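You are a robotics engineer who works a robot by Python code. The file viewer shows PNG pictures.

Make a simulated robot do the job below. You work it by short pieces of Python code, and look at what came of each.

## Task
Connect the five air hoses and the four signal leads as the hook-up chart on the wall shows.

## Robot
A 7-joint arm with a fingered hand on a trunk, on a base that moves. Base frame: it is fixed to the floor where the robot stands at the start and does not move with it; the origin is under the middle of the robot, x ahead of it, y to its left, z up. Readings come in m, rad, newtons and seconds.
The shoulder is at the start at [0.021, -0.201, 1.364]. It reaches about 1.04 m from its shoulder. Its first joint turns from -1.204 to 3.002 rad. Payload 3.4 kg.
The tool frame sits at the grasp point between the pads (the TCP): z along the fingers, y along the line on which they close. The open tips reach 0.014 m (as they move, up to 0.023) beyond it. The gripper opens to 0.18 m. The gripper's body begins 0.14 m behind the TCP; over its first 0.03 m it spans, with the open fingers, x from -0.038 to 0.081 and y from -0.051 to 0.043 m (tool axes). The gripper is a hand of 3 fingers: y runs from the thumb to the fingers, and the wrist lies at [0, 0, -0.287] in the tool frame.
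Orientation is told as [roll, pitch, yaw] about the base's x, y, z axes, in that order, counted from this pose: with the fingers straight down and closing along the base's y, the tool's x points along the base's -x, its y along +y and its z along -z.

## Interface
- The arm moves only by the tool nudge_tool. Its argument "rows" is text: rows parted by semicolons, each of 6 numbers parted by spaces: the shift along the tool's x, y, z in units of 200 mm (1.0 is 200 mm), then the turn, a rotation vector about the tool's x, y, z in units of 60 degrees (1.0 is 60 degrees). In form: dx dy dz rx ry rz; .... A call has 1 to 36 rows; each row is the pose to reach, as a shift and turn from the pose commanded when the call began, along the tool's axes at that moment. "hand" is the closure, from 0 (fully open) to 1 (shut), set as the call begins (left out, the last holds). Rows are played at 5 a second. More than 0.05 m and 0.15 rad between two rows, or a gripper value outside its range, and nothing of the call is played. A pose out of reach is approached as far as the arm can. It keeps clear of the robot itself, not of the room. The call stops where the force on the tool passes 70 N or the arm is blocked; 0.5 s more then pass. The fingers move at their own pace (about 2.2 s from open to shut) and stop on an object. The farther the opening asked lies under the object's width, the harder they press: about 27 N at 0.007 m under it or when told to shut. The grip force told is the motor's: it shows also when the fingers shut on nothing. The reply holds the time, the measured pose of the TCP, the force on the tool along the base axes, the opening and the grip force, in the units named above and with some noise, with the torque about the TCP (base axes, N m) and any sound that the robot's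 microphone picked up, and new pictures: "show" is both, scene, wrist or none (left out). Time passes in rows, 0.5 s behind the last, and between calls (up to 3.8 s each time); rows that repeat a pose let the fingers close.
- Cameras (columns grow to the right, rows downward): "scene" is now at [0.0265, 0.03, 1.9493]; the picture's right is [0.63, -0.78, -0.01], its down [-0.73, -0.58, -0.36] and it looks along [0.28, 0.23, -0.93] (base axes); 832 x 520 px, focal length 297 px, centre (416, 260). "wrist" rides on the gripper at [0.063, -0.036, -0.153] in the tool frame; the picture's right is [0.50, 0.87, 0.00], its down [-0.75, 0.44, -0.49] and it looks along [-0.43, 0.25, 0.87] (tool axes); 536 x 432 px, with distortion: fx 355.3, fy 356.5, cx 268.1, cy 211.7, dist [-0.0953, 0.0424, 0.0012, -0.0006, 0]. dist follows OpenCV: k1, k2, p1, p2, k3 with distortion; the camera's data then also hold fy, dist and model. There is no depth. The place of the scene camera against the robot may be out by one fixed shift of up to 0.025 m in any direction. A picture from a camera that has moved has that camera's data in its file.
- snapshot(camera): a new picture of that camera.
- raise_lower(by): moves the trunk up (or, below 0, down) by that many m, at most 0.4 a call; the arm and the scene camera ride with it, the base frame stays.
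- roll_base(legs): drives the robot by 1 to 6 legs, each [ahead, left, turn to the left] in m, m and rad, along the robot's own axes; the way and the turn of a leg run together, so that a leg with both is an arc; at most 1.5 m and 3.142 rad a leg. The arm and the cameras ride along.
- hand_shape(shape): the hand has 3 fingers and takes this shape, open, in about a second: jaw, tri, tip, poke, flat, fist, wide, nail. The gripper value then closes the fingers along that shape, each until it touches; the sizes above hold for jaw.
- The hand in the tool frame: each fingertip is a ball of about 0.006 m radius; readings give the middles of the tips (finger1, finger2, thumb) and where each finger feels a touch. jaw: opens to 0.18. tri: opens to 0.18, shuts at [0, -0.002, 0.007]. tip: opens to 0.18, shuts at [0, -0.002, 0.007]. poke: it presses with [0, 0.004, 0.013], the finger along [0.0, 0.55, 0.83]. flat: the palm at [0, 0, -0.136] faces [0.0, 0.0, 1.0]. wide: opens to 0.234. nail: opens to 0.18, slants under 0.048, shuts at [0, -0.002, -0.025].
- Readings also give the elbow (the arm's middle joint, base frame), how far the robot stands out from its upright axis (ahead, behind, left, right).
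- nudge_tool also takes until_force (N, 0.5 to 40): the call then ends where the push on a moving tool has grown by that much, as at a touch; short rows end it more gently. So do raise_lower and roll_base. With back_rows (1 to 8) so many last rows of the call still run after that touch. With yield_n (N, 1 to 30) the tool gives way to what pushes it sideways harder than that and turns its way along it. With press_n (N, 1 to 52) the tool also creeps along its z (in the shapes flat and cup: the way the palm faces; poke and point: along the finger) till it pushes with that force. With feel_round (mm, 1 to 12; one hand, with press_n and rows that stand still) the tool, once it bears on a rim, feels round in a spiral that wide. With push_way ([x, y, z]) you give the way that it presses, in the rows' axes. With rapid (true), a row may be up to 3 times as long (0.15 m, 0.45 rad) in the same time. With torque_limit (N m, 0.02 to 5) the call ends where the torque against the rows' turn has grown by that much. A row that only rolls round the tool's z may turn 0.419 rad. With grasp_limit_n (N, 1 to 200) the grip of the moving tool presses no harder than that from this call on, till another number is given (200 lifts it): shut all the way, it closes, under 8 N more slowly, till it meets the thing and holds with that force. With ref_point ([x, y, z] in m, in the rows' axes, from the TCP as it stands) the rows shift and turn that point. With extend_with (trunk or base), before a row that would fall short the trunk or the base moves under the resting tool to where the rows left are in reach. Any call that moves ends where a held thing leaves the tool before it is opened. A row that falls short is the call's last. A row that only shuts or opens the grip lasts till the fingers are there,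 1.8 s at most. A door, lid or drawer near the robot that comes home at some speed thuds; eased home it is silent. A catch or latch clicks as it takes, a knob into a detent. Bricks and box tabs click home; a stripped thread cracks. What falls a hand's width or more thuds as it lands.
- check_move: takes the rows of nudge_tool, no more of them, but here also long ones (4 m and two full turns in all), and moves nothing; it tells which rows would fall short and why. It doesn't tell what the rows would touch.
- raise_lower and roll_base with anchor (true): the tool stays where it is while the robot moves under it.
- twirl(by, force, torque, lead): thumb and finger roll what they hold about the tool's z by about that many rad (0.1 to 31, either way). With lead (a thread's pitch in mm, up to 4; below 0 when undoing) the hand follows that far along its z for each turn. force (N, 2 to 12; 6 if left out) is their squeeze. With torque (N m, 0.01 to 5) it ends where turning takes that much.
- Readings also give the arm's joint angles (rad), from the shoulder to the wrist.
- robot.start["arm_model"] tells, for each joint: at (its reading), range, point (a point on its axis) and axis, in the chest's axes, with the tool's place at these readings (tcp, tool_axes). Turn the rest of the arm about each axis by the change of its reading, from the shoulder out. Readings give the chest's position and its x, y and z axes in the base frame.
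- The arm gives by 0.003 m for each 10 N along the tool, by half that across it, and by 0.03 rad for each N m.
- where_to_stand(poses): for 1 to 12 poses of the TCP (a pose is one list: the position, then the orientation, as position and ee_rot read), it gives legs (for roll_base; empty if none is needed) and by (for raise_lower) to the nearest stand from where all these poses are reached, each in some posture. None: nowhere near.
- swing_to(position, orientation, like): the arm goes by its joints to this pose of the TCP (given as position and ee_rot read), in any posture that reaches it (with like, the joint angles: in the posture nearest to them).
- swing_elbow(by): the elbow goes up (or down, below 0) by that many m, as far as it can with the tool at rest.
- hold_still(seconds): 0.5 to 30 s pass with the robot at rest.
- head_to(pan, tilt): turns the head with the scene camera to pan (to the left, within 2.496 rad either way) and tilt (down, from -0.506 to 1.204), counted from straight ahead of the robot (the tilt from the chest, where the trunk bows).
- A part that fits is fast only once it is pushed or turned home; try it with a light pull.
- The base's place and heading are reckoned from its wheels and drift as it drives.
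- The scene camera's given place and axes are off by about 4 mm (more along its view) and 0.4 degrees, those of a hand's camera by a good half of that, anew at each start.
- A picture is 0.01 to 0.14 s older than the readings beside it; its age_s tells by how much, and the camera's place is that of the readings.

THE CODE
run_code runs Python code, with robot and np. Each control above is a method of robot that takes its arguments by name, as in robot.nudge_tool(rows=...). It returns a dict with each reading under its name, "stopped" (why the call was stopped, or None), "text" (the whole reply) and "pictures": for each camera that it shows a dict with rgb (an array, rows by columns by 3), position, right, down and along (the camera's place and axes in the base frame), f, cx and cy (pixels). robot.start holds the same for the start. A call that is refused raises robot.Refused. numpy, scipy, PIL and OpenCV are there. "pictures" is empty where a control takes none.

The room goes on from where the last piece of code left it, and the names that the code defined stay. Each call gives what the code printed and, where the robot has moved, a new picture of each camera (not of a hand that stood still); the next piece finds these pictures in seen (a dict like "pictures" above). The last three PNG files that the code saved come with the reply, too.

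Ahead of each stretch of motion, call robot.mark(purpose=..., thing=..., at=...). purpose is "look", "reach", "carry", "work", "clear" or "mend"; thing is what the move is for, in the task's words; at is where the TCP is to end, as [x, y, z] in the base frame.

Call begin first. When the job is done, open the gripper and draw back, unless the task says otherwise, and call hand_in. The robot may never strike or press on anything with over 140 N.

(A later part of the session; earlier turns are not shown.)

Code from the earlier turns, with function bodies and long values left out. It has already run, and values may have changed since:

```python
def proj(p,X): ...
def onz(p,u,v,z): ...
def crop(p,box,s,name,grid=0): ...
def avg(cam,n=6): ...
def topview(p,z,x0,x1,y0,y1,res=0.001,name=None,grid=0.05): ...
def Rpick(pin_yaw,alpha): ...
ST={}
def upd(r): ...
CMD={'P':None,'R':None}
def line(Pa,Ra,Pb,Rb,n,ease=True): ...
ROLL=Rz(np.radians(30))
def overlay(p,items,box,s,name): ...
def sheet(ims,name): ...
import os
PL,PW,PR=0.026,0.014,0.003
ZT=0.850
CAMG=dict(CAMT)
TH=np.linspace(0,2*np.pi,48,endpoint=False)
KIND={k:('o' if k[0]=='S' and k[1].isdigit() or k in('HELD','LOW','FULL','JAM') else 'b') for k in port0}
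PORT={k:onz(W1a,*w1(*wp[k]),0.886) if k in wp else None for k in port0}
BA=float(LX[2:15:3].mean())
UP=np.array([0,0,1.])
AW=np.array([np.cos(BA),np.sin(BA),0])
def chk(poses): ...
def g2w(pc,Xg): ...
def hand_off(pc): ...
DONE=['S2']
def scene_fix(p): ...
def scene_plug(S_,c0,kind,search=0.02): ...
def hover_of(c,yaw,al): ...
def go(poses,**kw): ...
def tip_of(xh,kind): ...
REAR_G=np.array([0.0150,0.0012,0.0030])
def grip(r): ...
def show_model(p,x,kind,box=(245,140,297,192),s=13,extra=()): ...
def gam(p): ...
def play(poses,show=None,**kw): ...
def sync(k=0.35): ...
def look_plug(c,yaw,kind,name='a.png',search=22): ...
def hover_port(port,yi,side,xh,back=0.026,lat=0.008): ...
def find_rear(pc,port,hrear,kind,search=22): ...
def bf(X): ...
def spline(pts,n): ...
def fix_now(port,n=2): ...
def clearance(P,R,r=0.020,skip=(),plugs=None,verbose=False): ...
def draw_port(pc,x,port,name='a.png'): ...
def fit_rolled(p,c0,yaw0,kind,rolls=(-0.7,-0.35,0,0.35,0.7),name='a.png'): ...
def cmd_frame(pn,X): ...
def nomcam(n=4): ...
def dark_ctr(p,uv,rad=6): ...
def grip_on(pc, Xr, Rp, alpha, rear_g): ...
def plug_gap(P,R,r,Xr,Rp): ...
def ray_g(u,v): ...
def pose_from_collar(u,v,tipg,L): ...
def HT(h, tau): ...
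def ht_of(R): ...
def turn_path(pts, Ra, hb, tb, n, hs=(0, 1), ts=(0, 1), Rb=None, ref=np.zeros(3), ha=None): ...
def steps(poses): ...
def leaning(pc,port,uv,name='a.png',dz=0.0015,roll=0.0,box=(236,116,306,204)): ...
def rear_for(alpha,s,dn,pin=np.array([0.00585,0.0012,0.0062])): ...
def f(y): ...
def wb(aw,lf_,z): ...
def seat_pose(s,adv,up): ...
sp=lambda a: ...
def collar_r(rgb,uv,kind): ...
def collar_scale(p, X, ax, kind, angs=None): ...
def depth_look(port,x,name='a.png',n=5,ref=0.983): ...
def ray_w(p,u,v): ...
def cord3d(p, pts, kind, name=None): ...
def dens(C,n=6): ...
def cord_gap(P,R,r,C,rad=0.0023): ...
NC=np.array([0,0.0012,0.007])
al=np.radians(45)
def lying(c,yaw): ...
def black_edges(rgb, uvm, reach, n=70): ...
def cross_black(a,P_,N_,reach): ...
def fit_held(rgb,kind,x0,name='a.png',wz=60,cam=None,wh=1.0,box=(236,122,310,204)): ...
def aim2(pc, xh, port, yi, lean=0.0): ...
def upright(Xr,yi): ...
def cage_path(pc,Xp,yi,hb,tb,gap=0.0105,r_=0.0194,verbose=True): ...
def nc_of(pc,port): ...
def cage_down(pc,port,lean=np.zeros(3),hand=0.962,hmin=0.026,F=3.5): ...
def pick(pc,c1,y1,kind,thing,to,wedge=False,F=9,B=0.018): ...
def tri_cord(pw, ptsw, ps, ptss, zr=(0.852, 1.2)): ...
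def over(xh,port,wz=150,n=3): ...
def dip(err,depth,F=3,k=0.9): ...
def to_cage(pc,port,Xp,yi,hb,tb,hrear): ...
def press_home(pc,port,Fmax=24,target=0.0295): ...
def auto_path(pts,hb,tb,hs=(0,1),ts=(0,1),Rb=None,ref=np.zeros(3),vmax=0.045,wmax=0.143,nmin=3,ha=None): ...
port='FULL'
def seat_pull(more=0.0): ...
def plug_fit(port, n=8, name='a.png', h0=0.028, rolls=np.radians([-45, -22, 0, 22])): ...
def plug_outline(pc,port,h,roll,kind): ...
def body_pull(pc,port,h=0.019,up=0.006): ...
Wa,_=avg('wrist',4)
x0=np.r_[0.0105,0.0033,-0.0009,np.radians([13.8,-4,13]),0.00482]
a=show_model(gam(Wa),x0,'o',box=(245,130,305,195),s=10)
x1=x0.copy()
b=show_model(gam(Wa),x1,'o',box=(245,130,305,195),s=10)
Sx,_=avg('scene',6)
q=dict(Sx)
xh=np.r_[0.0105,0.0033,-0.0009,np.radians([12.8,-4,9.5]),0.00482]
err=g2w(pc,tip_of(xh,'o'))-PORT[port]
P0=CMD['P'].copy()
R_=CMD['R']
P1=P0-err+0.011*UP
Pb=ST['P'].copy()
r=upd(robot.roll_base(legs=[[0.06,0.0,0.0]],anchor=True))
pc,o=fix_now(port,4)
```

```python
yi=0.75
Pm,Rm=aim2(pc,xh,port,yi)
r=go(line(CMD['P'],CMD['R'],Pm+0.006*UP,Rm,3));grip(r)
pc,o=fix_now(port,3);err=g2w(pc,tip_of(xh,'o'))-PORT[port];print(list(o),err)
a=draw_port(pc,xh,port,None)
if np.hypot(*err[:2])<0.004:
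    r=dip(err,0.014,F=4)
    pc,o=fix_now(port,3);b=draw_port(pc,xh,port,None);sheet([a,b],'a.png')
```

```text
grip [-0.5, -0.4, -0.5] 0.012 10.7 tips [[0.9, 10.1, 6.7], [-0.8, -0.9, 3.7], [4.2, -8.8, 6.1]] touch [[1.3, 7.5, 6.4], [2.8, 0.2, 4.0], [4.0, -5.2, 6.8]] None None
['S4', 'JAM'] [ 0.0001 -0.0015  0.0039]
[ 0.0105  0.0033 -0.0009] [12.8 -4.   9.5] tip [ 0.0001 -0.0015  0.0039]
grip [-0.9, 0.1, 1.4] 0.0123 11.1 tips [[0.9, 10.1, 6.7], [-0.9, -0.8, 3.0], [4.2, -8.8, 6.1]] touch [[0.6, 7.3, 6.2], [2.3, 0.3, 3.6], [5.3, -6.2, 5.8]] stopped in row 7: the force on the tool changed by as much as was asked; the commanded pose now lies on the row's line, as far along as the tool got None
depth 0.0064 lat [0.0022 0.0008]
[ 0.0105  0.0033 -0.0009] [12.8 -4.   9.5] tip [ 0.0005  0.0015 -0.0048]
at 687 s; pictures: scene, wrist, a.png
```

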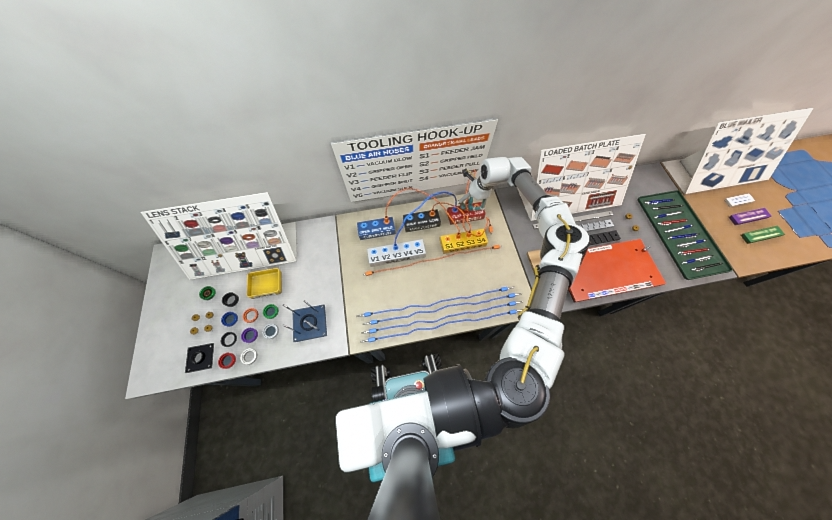

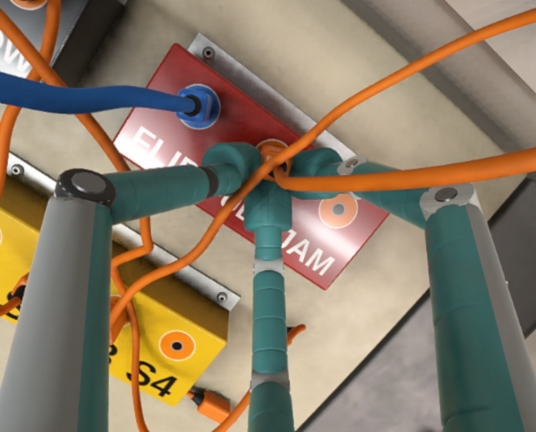

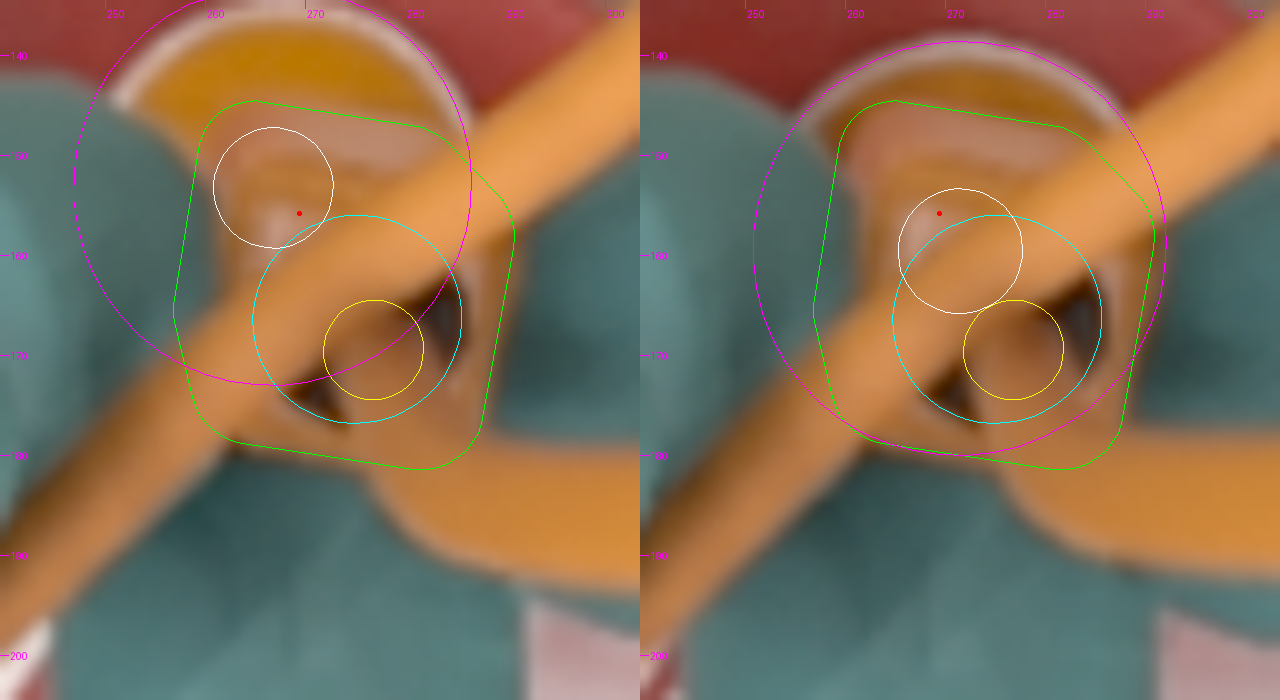

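```python
Xp=PORT[port]+np.array([0.0,0.0,0.030])
def best_cage(pc,Xp,yi,opts,dz=0.028):
    for hb,tb in opts:
        ps=cage_path(pc,Xp,yi,hb,np.radians(tb),verbose=False);t=chk(ps+[(ps[-1][0]-dz*UP,ps[-1][1])])
        if t.startswith('every'): print('cage',hb,tb);return hb,np.radians(tb)
    raise RuntimeError(t)
hb,tb=best_cage(pc,Xp,yi,[(0.75,4),(0.75,6),(0.75,8),(0.7,10)])
pc,lean=to_cage(pc,port,Xp,yi,hb,tb,0.031)
```

```text
cage 0.75 4
3 every row is in reach [0.0005, 0.0046, 0.0084] (0.0092, 'th thimble / FLIP')
grip [1.2, 0.3, -0.2] 0.0251 0.1 tips [[8.8, 16.7, 6.4], [-19.7, 0.2, 6.6], [9.6, -16.5, 6.4]] touch [] None None
['S1', 'S4'] lean [-0.0072 -0.      0.    ] NC [-0.0009 -0.0008  0.0403]
at 690 s; pictures: scene, wrist, a.png
```

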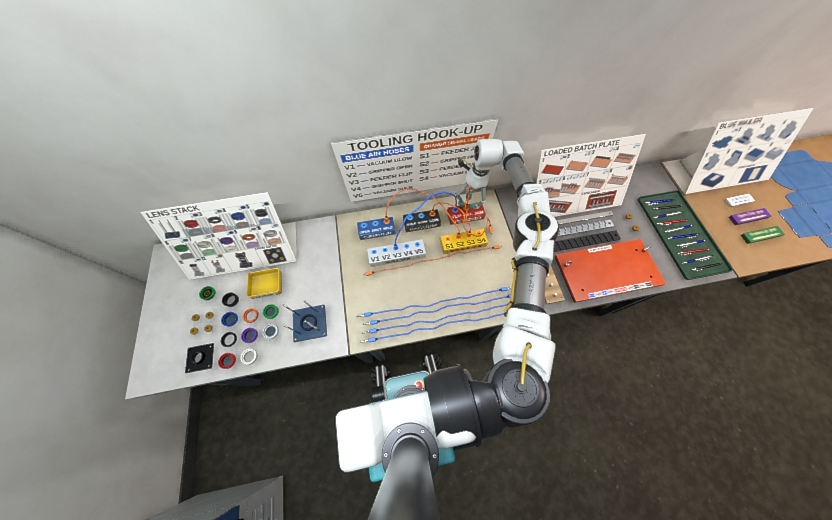

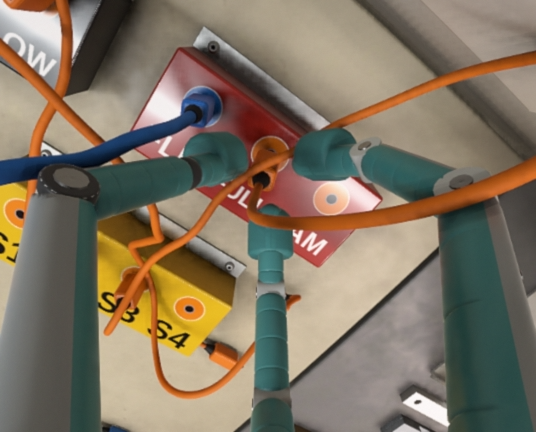

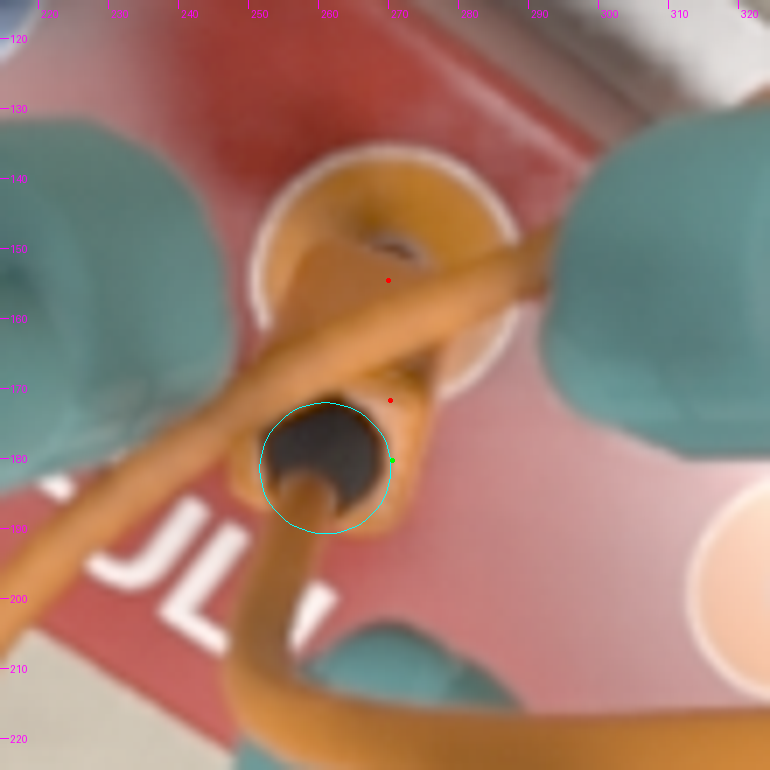

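```python
def recage(pc,port,hb,tb,Nrel,hrear):
    Pv,Gv=hand_off(pc);off=CMD['P']-Pv;N0=CMD['P']+CMD['R']@ROLL.T@NC;N1=PORT[port]+Nrel+off
    poses=auto_path([N0,0.5*(N0+N1)+0.0003*UP,N1],hb,tb,ref=NC);r=go(poses);grip(r)
    pc,o=fix_now(port,3);lean,cpx,rad=find_rear(pc,port,hrear,KIND[port],25);print(list(o),'lean',lean,'NC',nc_of(pc,port))
    overlay(gam(pc),[('hull',cpx+np.c_[np.cos(TH),np.sin(TH)]*rad,(0,255,255)),('pts',proj(pc,PORT[port]+np.outer([0,hrear],UP)),(255,0,0)),('pts',proj(CAMG,NC),(0,255,0))],(215,115,325,225),7,'a.png');return pc,lean
pc,lean=recage(pc,port,0.1,np.radians(4),np.array([-0.004,-0.001,0.0395]),0.031)
```

```text
grip [0.2, 0.6, 0.1] 0.0251 0.1 tips [[8.8, 16.7, 6.4], [-19.7, 0.2, 6.6], [9.6, -16.5, 6.4]] touch [] None None
['S1', 'S4'] lean [-0.0077  0.0017  0.    ] NC [-0.0027 -0.0002  0.0399]
at 691 s; pictures: scene, wrist, a.png
```

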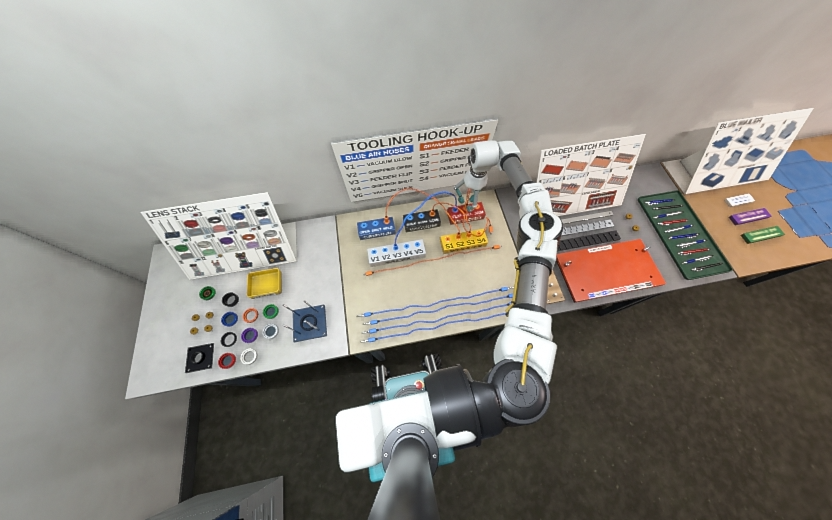

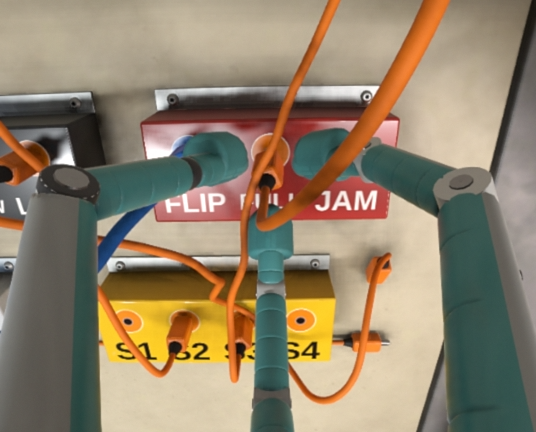

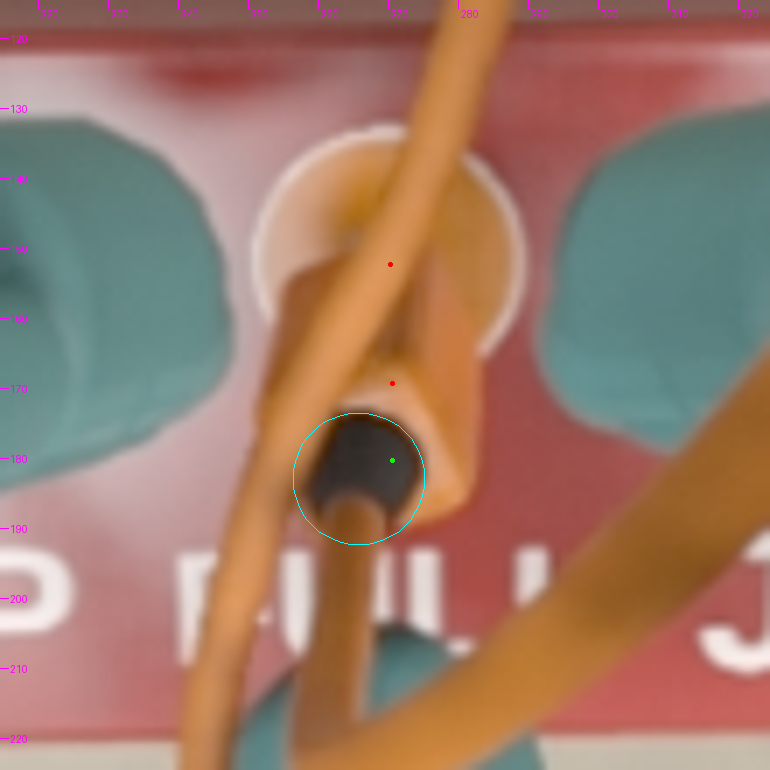

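```python
e=nc_of(pc,port);R_=CMD['R'];P1=CMD['P']-e+np.array([-0.0085,0.002,0.0455])
r=play([(0.5*(CMD['P']+P1),R_),(P1,R_)]);r=play([(P1,R_)]*2,hand=0.96,grasp_limit_n=5);grip(r)
pc,o=fix_now(port,2);a=crop(gam(pc),(215,115,325,225),5,'t.png',10)
Pv,Gv=hand_off(pc);off=CMD['P']-Pv;N0=CMD['P']+CMD['R']@ROLL.T@NC;N1=PORT[port]+np.array([-0.0005,0,0.0445])+off
r=go(auto_path([N0,0.5*(N0+N1)+0.0002*UP,N1],-0.5,np.radians(3),ref=NC));grip(r)
pc,o=fix_now(port,3);b=overlay(gam(pc),[('pts',proj(pc,PORT[port]+np.outer([0,0.031],UP)),(255,0,0))],(215,115,325,225),5,'t.png');sheet([a,b],'a.png');os.remove('t.png');print(list(o),nc_of(pc,port))
```

```text
grip [-0.2, -0.4, 0.3] 0.006 1.3 tips [[4.2, 7.3, 5.7], [-6.8, -0.2, 7.4], [4.4, -7.3, 7.5]] touch [] None None
grip [-0.6, 0.3, 0.0] 0.0046 0.2 tips [[4.4, 9.1, 7.4], [-7.5, -1.1, 6.5], [4.4, -7.3, 7.5]] touch [] None None
['V5', 'S4', 'JAM'] [ 0.0002 -0.0003  0.0425]
at 696 s; pictures: scene, wrist, a.png
```

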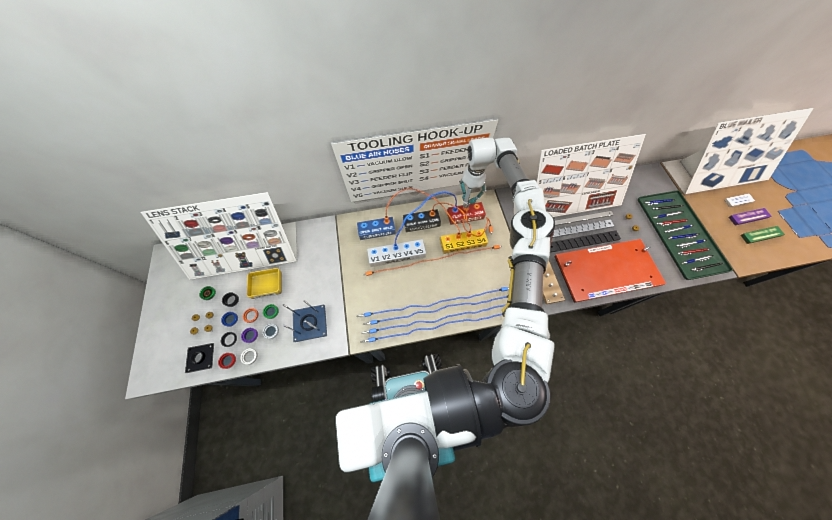

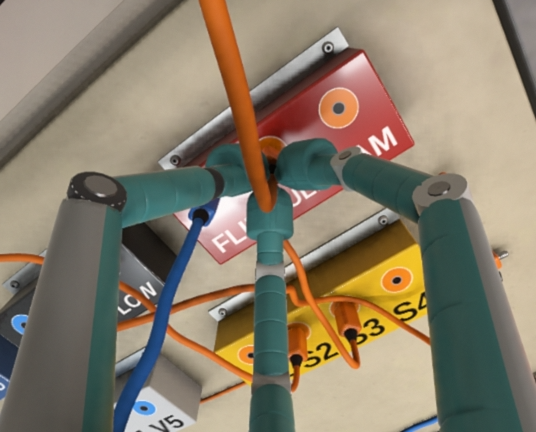

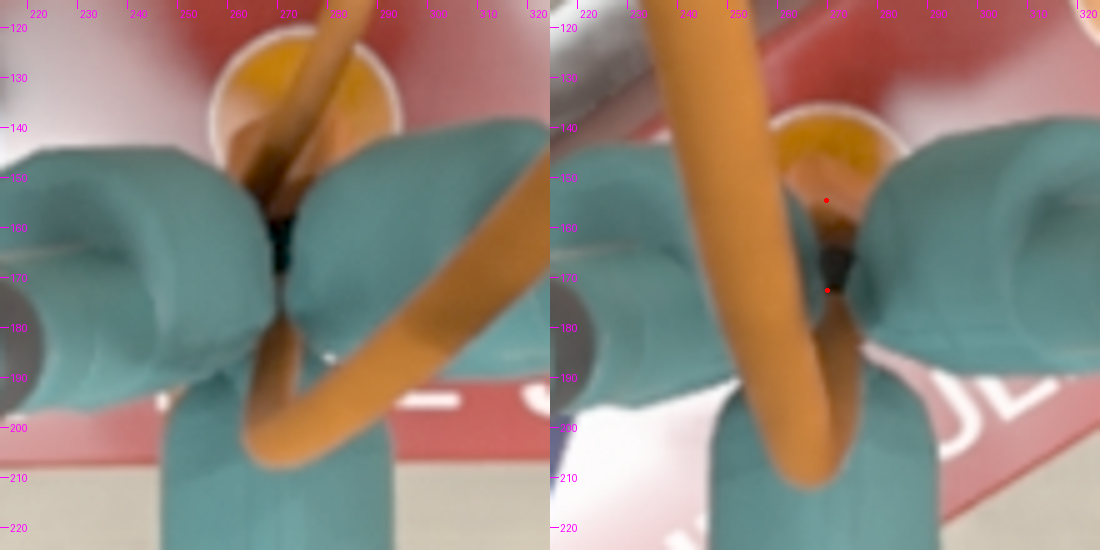

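```python
robot.mark(purpose='work',thing='press the plug home in FULL',at=(CMD['P']-0.013*UP).tolist())
def cage_touch(pc,port,hand=0.965,hmin=0.028,F=3.5):
    e=nc_of(pc,port);R_=CMD['R'];P1=CMD['P']-np.r_[e[:2],0]
    r=play([(P1-h*UP,R_) for h in np.arange(0.002,e[2]-hmin+0.002,0.003)],until_force=F,hand=hand,grasp_limit_n=8);grip(r)
    if r['stopped']: CMD['P'],CMD['R']=np.r_[P1[:2],ST['P'][2]],R_
    pc,o=fix_now(port,3);print(list(o),'NC',nc_of(pc,port));crop(gam(pc),(215,115,325,225),7,'a.png',10);return pc
pc=cage_touch(pc,port)
if 0.030<nc_of(pc,port)[2]<0.042: r=press_home(pc,port,Fmax=23)
```

```text
grip [-0.2, 0.4, 1.6] 0.0044 0.3 tips [[4.4, 9.1, 7.4], [-7.5, -1.1, 6.5], [4.4, -7.3, 7.5]] touch [[1.9, 3.4, 9.0], [-2.4, -0.1, 9.3], [2.9, -2.2, 9.1]] stopped in row 5: the force on the tool changed by as much as was asked; the commanded pose now lies on the row's line, as far along as the tool got None
['V5', 'S4', 'JAM'] NC [0.0003 0.0005 0.0377]
0.009 NC [ 1.4  1.9 36.8] [-1.1, 0.6, 9.4] None None
0.015 NC [-0.2  1.5 31.9] [-0.9, 1.2, 10.7] snap None
grip [-0.9, 1.2, 10.7] 0.0054 1.0 tips [[6.2, 8.9, 7.5], [-6.6, -0.4, 6.0], [4.4, -7.3, 7.5]] touch [[1.3, 6.8, 10.8], [-4.4, 0.1, 12.6], [2.8, -1.9, 8.8]] None snap
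['V5', 'S4', 'SUCK', 'JAM'] NC [-0.0005  0.0001  0.0304]
at 699 s; pictures: scene, wrist, a.png, b.png
```

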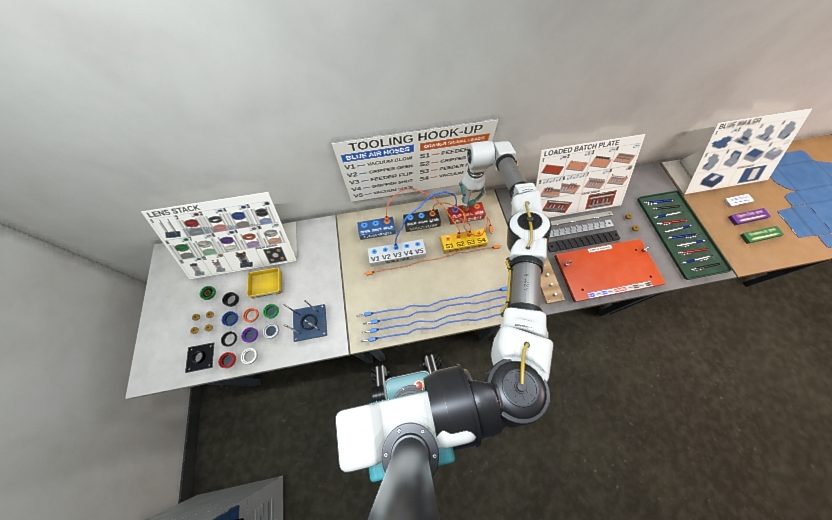

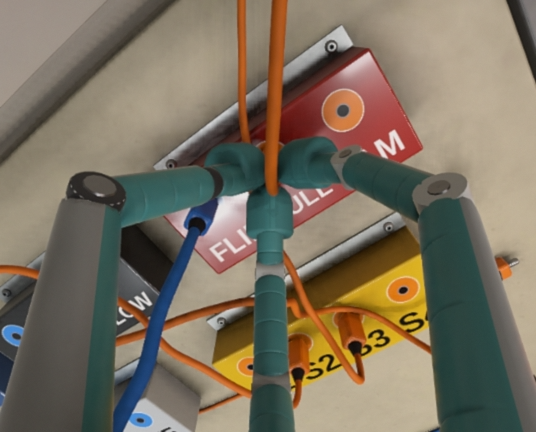

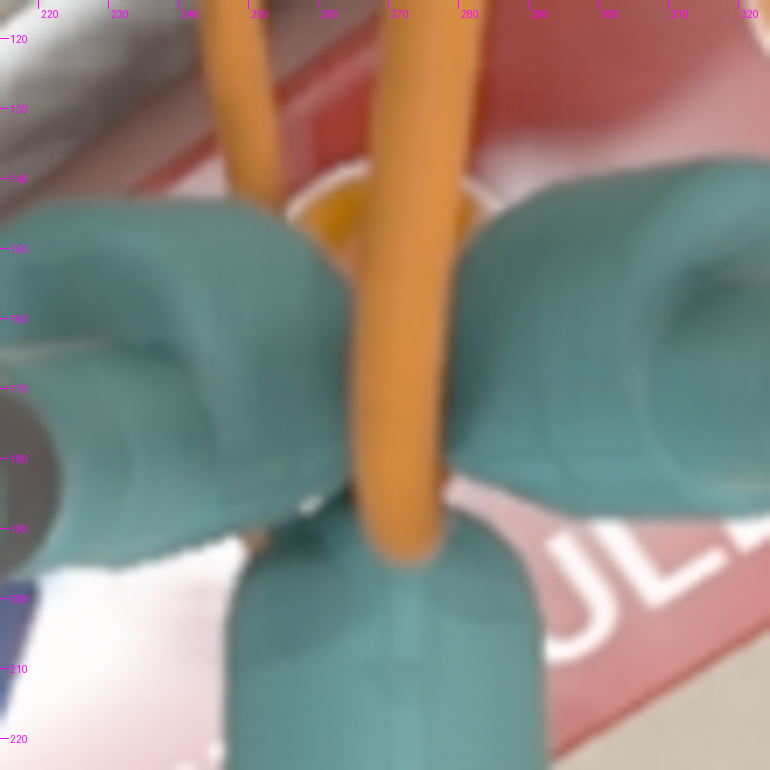

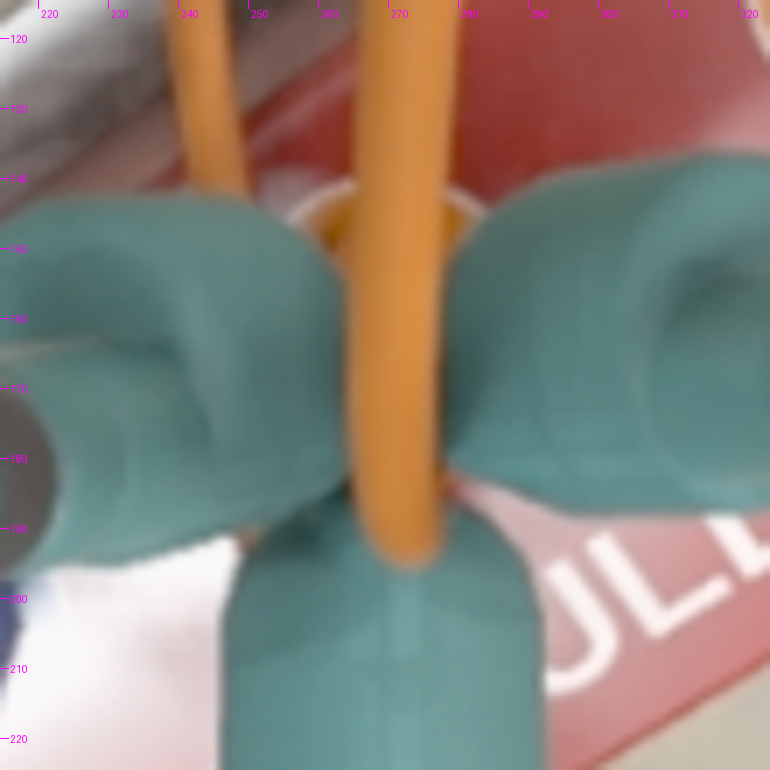

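```python
DONE.append('FULL')
R_=CMD['R'];P0=np.r_[CMD['P'][:2],ST['P'][2]+0.002];h0,t0=ht_of(R_)
Pe=np.array([0.60,0.17,1.07])
r=play([(P0,R_)])
poses=[(P0,R_)]+auto_path([P0,P0+[-0.006,0,0.022],P0+[-0.04,-0.012,0.065],[0.73,-0.02,1.07],[0.63,0.05,1.09],Pe],-0.1,0.0,hs=(0.03,0.3),ts=(0.3,0.8),ha=h0)
robot.mark(purpose='clear',thing='signal lead plug in FEEDER FULL',at=Pe.tolist())
poses=poses[:int(len(poses)*0.72)];print(len(poses),poses[-1][0])
r=go(poses,hand=0.86,grasp_limit_n=9);sync();grip(r)
Sx,_=avg('scene',6);Ss=scene_fix(Sx);crop(gam(Sx),(350,165,530,300),6,'b.png',10)
Wa,_=avg('wrist',4);crop(gam(Wa),(0,0,536,432),2,'a.png',50)
```

```text
10 [0.6391 0.0373 1.0904]
grip [0.0, 0.7, 0.4] 0.0258 0.1 tips [[9.4, 15.5, 7.5], [-18.8, -0.7, 6.3], [9.2, -17.2, 6.3]] touch [] None None
at 704 s; pictures: scene, wrist, b.png, a.png
```

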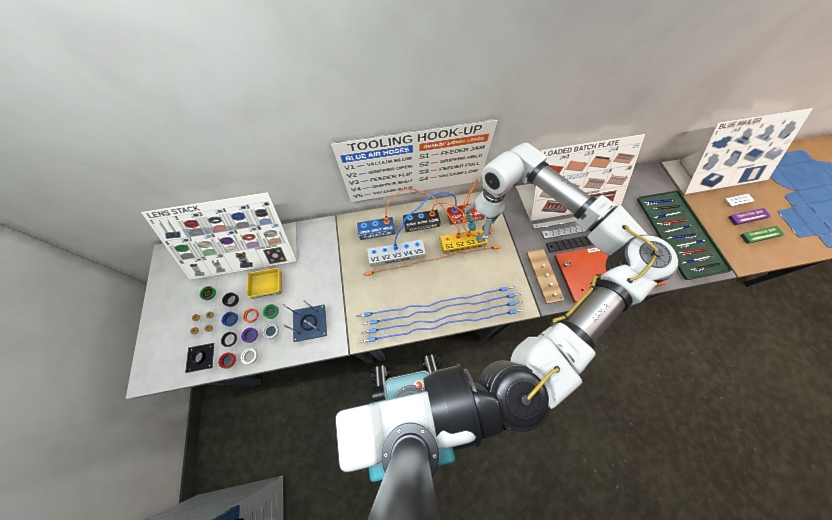

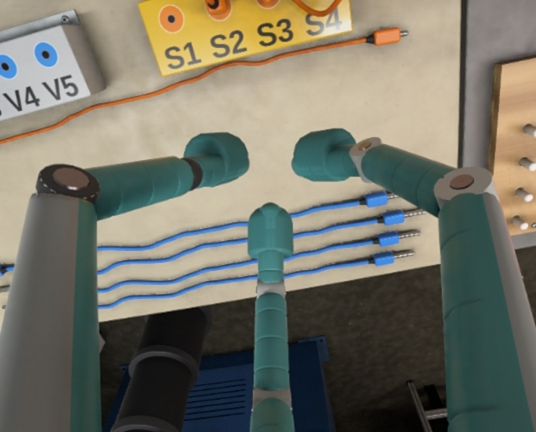

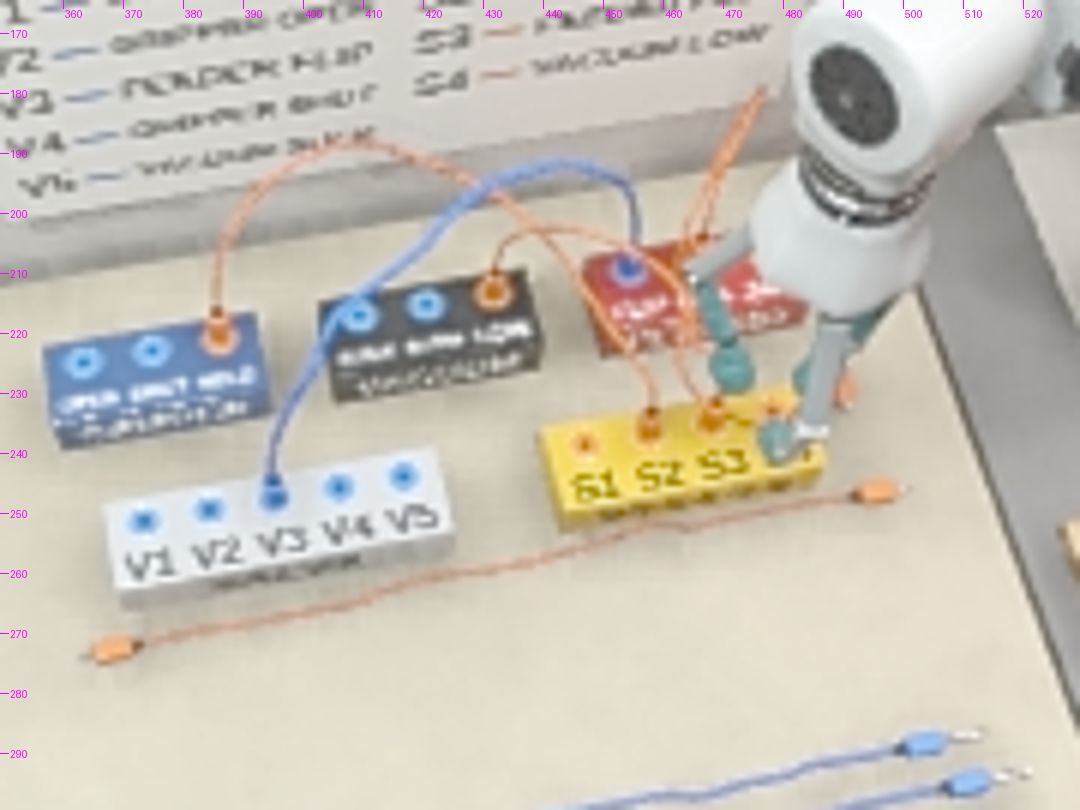

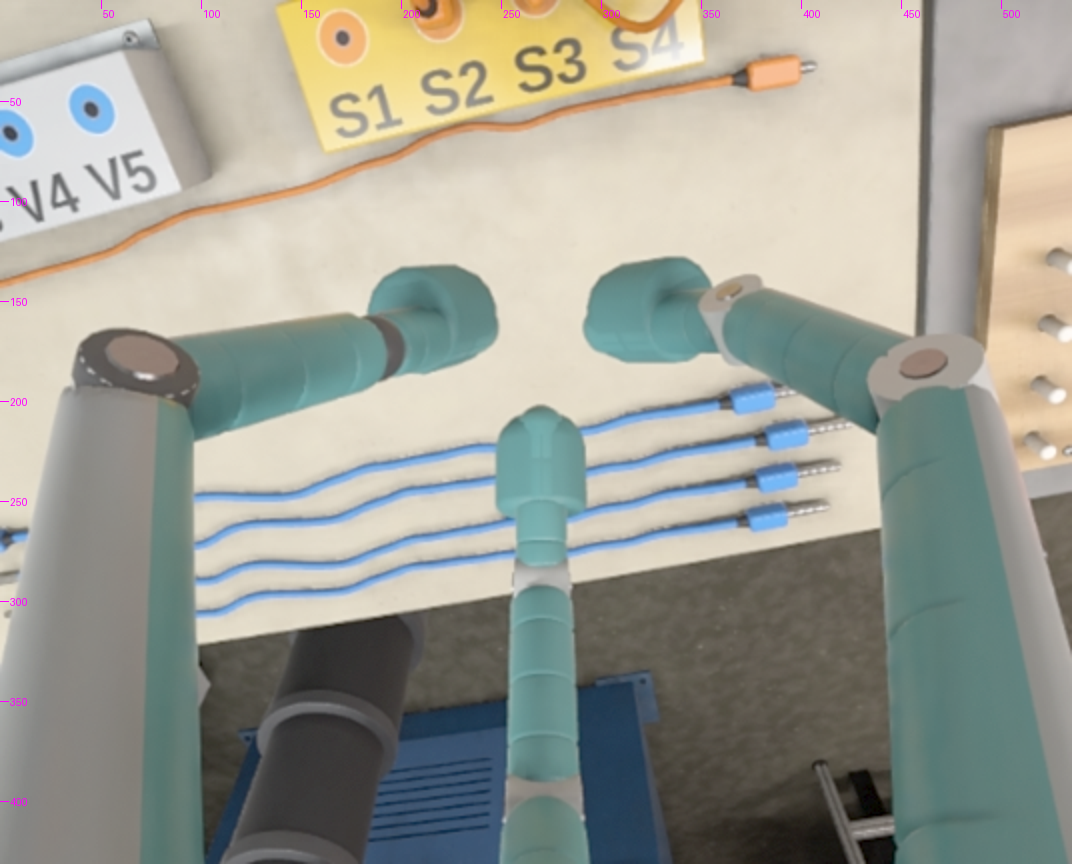

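```python
c,yy,sz=scene_plug(Ss,np.array([0.607,0.443]),'o',0.02);print(c,yy+np.pi/2,bf(c))
for dy in (0,-0.1,-0.2,-0.3):
    y_=1.75+dy;G=Rpick(y_,al);d_=np.array([np.cos(1.75),np.sin(1.75),0]);Pk=c-d_*PL/2-G@REAR_G;Pk[2]=0.866
    print(dy,clearance(Pk,G@ROLL,0.0194),clearance(Pk,G@ROLL,0.012))
print(np.round(bf(onz(Ss,491,228,0.857)),3),onz(Ss,491,228,0.857))
```

```text
[0.6069 0.4421 0.857 ] 1.716192798128838 [-0.2024  0.3005  0.857 ]
0 (-0.0112, 'th thimble / block') (-0.0086, 'th mid / block')
-0.1 (-0.0112, 'th thimble / block') (-0.0086, 'th mid / block')
-0.2 (-0.0107, 'th thimble / block') (-0.0086, 'th mid / block')
-0.3 (-0.0092, 'th thimble / block') (-0.0086, 'th mid / block')
[-0.099 -0.239  0.857] [ 0.7731 -0.0816  0.857 ]
at 704 s; pictures: none, as the robot has not moved
```

```python
pw,o=fix_now('JAM',3);print(list(o))
Cg=np.array([onz(pw,u,v,ZT+0.0023) for u,v in [(95,106),(122,100),(150,93),(175,85)]]);print(np.array([bf(X) for X in Cg]).round(4))
B_=np.array([bf(X) for X in Cg])[::-1];awc=np.interp(0.03,B_[:,1],B_[:,0])
Xc=wb(awc,0.03,ZT);Rk=HT(BA-1.047,0);Pk=Xc+np.array([0,0,0.0138]);print(Pk,clearance(Pk,Rk,0.016))
P0=CMD['P'].copy()
poses=auto_path([P0,0.5*(P0+Pk)+[-0.012,0.04,0.02],Pk+0.05*UP,Pk+0.012*UP],BA-1.047,0,hs=(0,0.8))
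robot.mark(purpose='reach',thing='S1 signal lead, to draw it clear of the blocks',at=Pk.tolist())
r=go(poses,hand=0.885);sync();grip(r)
pn=nomcam(3);overlay(gam(pn),[('pts',proj(pn,Xc+0.0023*UP),(255,0,0))],(170,90,370,260),4,'a.png')
```

```text
['V4', 'V5', 'S1']
[[-0.1902  0.0847  0.8523]
 [-0.1914  0.0525  0.8523]
 [-0.1917  0.0196  0.8523]
 [-0.1901 -0.0097  0.8523]]
[0.6497 0.1748 0.8638] (0.0217, 'f2 thimble / block')
grip [0.2, -0.1, 0.1] 0.0227 0.0 tips [[8.2, 15.5, 6.8], [-16.5, 0.3, 6.7], [8.6, -14.8, 7.0]] touch [] None None
at 707 s; pictures: scene, wrist, a.png
```

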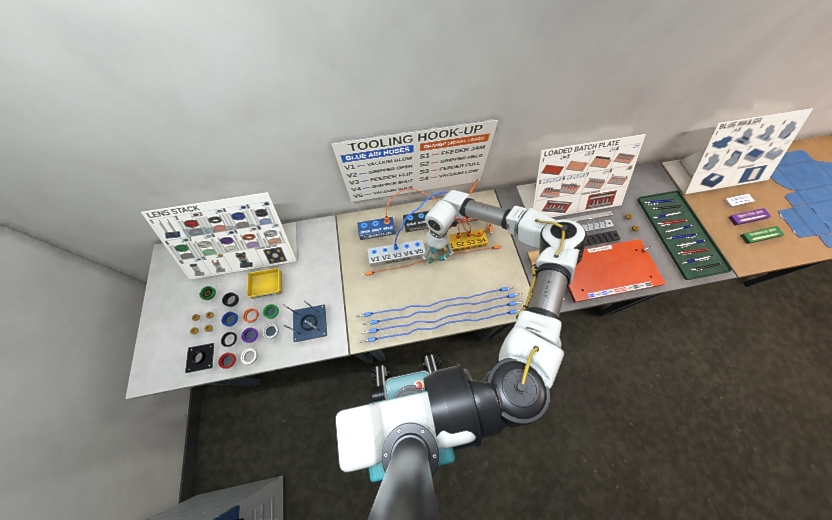

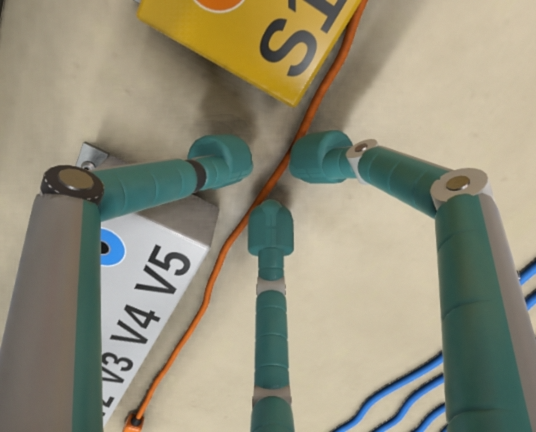

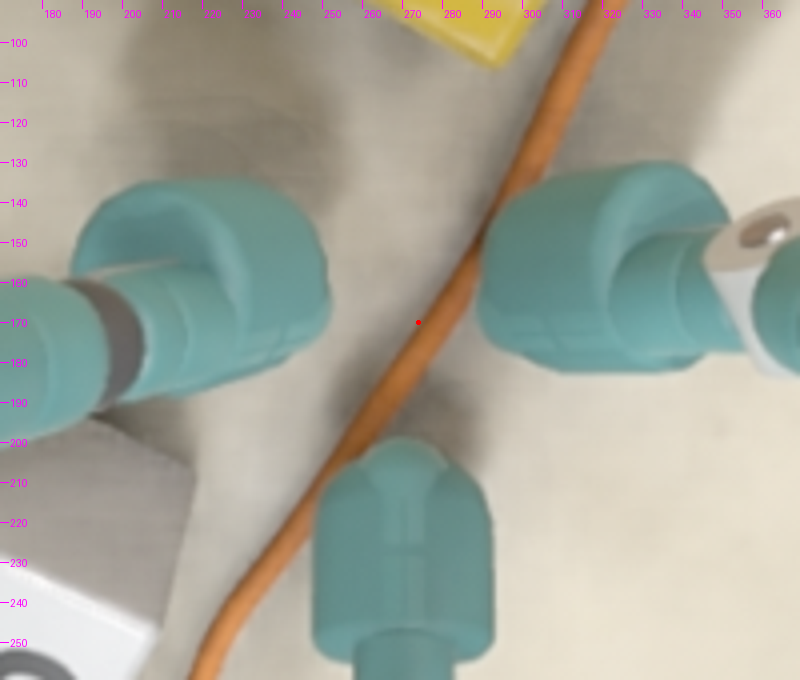

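```python
Pk=Pk-0.0052*AW
r=play([(Pk+h*UP,Rk) for h in (0.006,0.002,-0.001,-0.0035)],until_force=3);print(r['stopped'],ST['P']-Pk)
Pk=np.r_[Pk[:2],ST['P'][2]];CMD['P'],CMD['R']=Pk.copy(),Rk
r=play([(Pk-0.0005*UP,Rk)]*3,hand=1.0,grasp_limit_n=10);grip(r)
Pe=Pk-0.165*AW+0.018*UP
robot.mark(purpose='carry',thing='S1 signal lead, drawn clear of the blocks',at=Pe.tolist())
r=go([(p,Rk) for p in spline([Pk,Pk-0.03*AW+0.015*UP,Pk-0.10*AW+0.027*UP,Pe],10)]);grip(r)
Sx,_=avg('scene',5);Ss=scene_fix(Sx);topview(Ss,0.857,0.40,0.80,-0.16,0.52,res=0.0006,name='a.png',grid=0.05)
```

```text
stopped in row 4: the force on the tool changed by as much as was asked; the commanded pose now lies on the row's line, as far along as the tool got [-0.0007  0.0006 -0.0006]
grip [0.5, 0.0, 3.5] 0.0004 9.8 tips [[0.9, 4.6, 8.5], [-3.5, 1.2, 7.8], [2.7, -5.4, 8.4]] touch [] None None
grip [0.0, 0.1, 0.7] 0.0004 9.9 tips [[0.9, 4.6, 8.5], [-3.5, 1.2, 7.8], [2.7, -5.4, 8.4]] touch [] None None
at 712 s; pictures: scene, wrist, a.png
```

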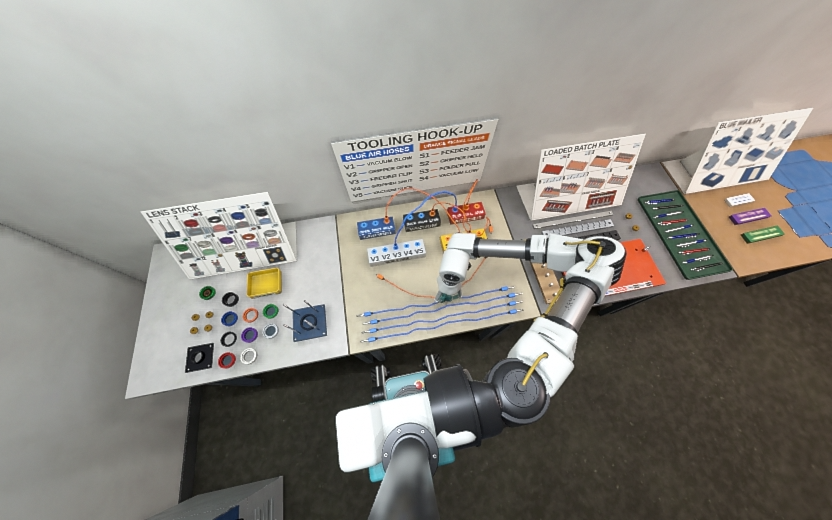

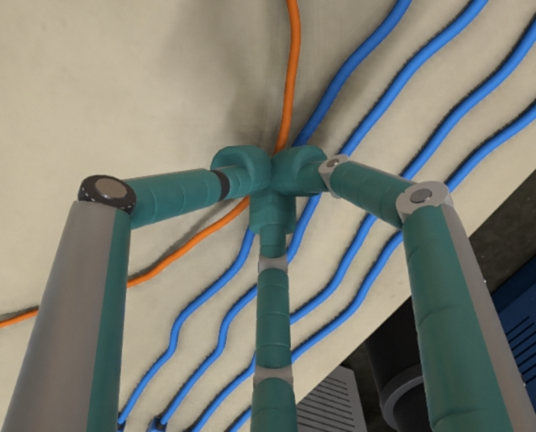

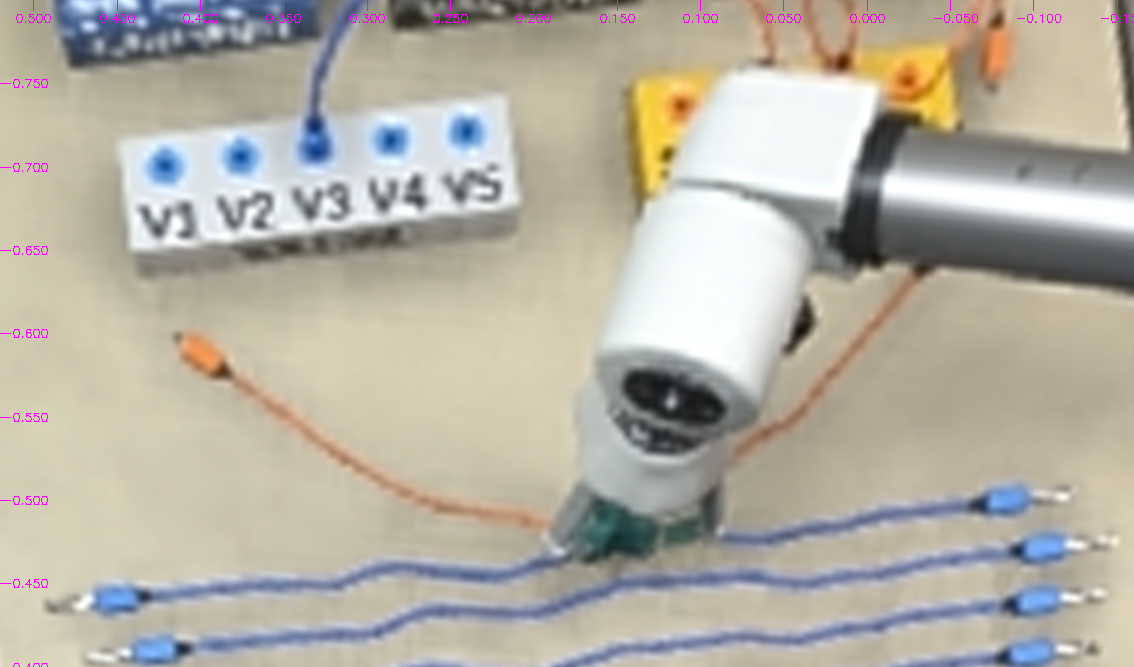

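```python
c,yy,sz=scene_plug(Ss,np.array([0.587,0.399]),'o',0.015);yaw=0.97;print(c,yy)
Pa,Rk,Pk=hover_of(c,yaw,al);hb,tb=ht_of(Rk);P0=CMD['P'].copy();R_=CMD['R']
poses=[(P0+0.01*AW,R_),(P0+0.018*AW,R_)]+auto_path([P0+0.018*AW,P0+0.025*AW+0.03*UP+[0,0.02,0],[0.53,0.30,0.945],Pa],hb,tb,hs=(0.1,0.95),ts=(0.15,1),Rb=Rk)[0:]
CP=CMD['P'];CMD['P']=P0+0.018*AW;poses=[(P0+0.01*AW,R_),(P0+0.018*AW,R_)]+auto_path([P0+0.018*AW,P0+0.025*AW+0.03*UP+[0,0.02,0],[0.53,0.30,0.945],Pa],hb,tb,hs=(0.1,0.95),ts=(0.15,1),Rb=Rk);CMD['P']=CP
print(len(poses),steps(poses),chk(poses+[(Pk,Rk)]),clearance(Pk,Rk))
robot.mark(purpose='reach',thing='left plug of the S1 signal lead',at=list(Pk))
r=go(poses,hand=0.86,grasp_limit_n=9);sync();grip(r)
pc,c1,y1=look_plug(c,yaw,'o',search=25)
x=fit_rolled(pc,c1,y1,'o',name='a.png')
```

```text
[0.587  0.3988 0.857 ] -0.6419775816712063
18 (np.float64(0.024), 0.143) every row is in reach (0.0341, 'f2 thimble / block')
grip [-0.4, 0.3, -0.1] 0.0239 0.1 tips [[10.2, 17.1, 8.2], [-18.8, 1.2, 8.5], [9.8, -17.1, 7.6]] touch [] None None
plug [0.5876 0.401  0.8566] 0.936 res 0.13 64 ports ['V1']
plug [0.5881 0.4018 0.8561] yaw 0.933 roll/pitch [-1.3 -0.5] 62
at 717 s; pictures: scene, wrist, a.png
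```

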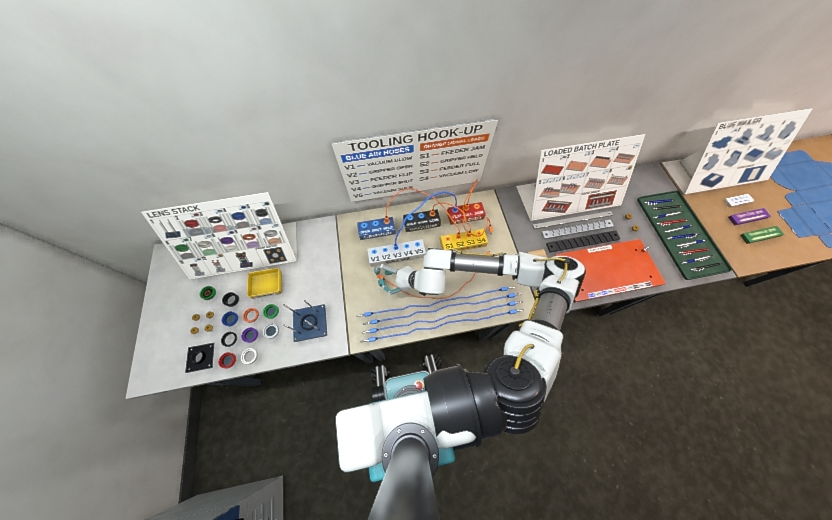

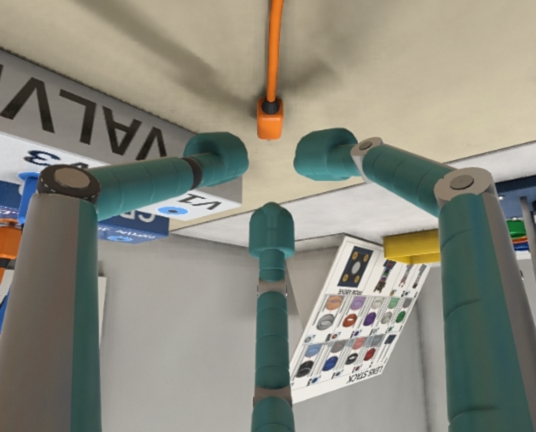

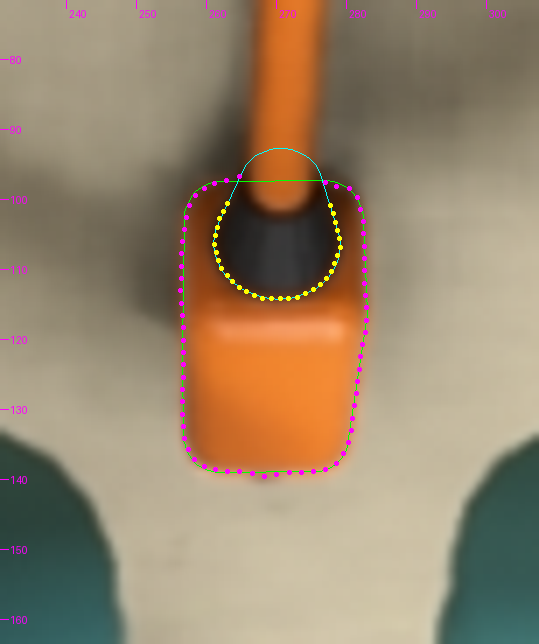

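```python
xh,d=pick(pc,c1,y1,'o','S1 signal lead plug','S1',wedge=False,F=12)
if xh is not None:
    port='S1';yi=-1.0
    Ph,Rh,Pin=hover_port(port,yi,1,xh,back=0.016,lat=0.0);hb,tb=ht_of(Rh);P0=CMD['P'].copy()
    poses=auto_path([P0,P0+[-0.01,-0.06,0.055],[0.62,0.21,0.985],Ph+[-0.025,0.025,0.02],Ph],hb,tb,hs=(0.15,0.9),ts=(0.05,0.85),Rb=Rh,vmax=0.035,wmax=0.135)
    print(len(poses),min(clearance(P,R,0.012) for P,R in poses),clearance(Pin+0.005*UP,Rh,0.012))
    r=go(poses);sync();grip(r)
    pc,xh1,err=over(xh,port)
```

```text
stop stopped in row 6:  of 6 off [-0.0007  0.0031 -0.0006] [None, None, [0.0039, -0.0206, 0.0138]]
before shut: rear [ 0.0157 -0.001   0.0018] [44.9  0.  -1.1] 0.17 107 34
shift [ 0.0013 -0.0019 -0.    ]
grip [-0.1, 0.3, 5.6] 0.015 11.9 tips [[4.0, 10.7, 7.6], [-7.3, -0.4, 5.3], [6.2, -10.6, 6.7]] touch [[4.3, 7.0, 5.5], [-6.3, 0.4, 11.2], [6.3, -7.0, 5.6]] None None
margin 4.7
grip [-0.2, 0.3, 0.5] 0.0145 8.0 tips [[6.7, 10.6, 7.1], [-4.8, 1.3, 5.0], [6.6, -10.8, 6.2]] touch [[6.4, 7.1, 7.1], [-0.9, -0.5, 8.9], [6.4, -7.4, 5.7]] None None
held [0.0118 0.001  0.0017] [33.5 -1.4 -1.6] [-0.0081  0.0001  0.0318] [np.float64(0.15830472689278707), 35, 34]
margin 4.7
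rear [0.012  0.001  0.0011] [33.6 -1.3 -0.8] tip [-0.008   0.0002  0.0311] res [0.44, 0.17, 0.23] 36 40 10
23 (0.0272, 'f2 thimble / block') (0.0047, 'f2 thimble / block')
grip [0.7, -0.5, 0.3] 0.0138 9.0 tips [[2.9, 10.9, 7.0], [-4.2, -0.1, 4.3], [6.6, -10.2, 6.1]] touch [[3.9, 7.1, 7.1], [-1.9, 1.0, 7.9], [5.7, -6.6, 5.6]] None None
rear [ 0.0121  0.0025 -0.0022] [27.8 -5.4  3.6] tip [-0.0046 -0.001   0.0295] res [0.98, 0.2, 0.23] 26 37 10
['V4', 'V5', 'BLOW'] 0.1 tip [-0.0077  0.013   0.017 ] rear [-0.0117  0.0146  0.0528]
at 728 s; pictures: scene, wrist, b.png, a.png
```

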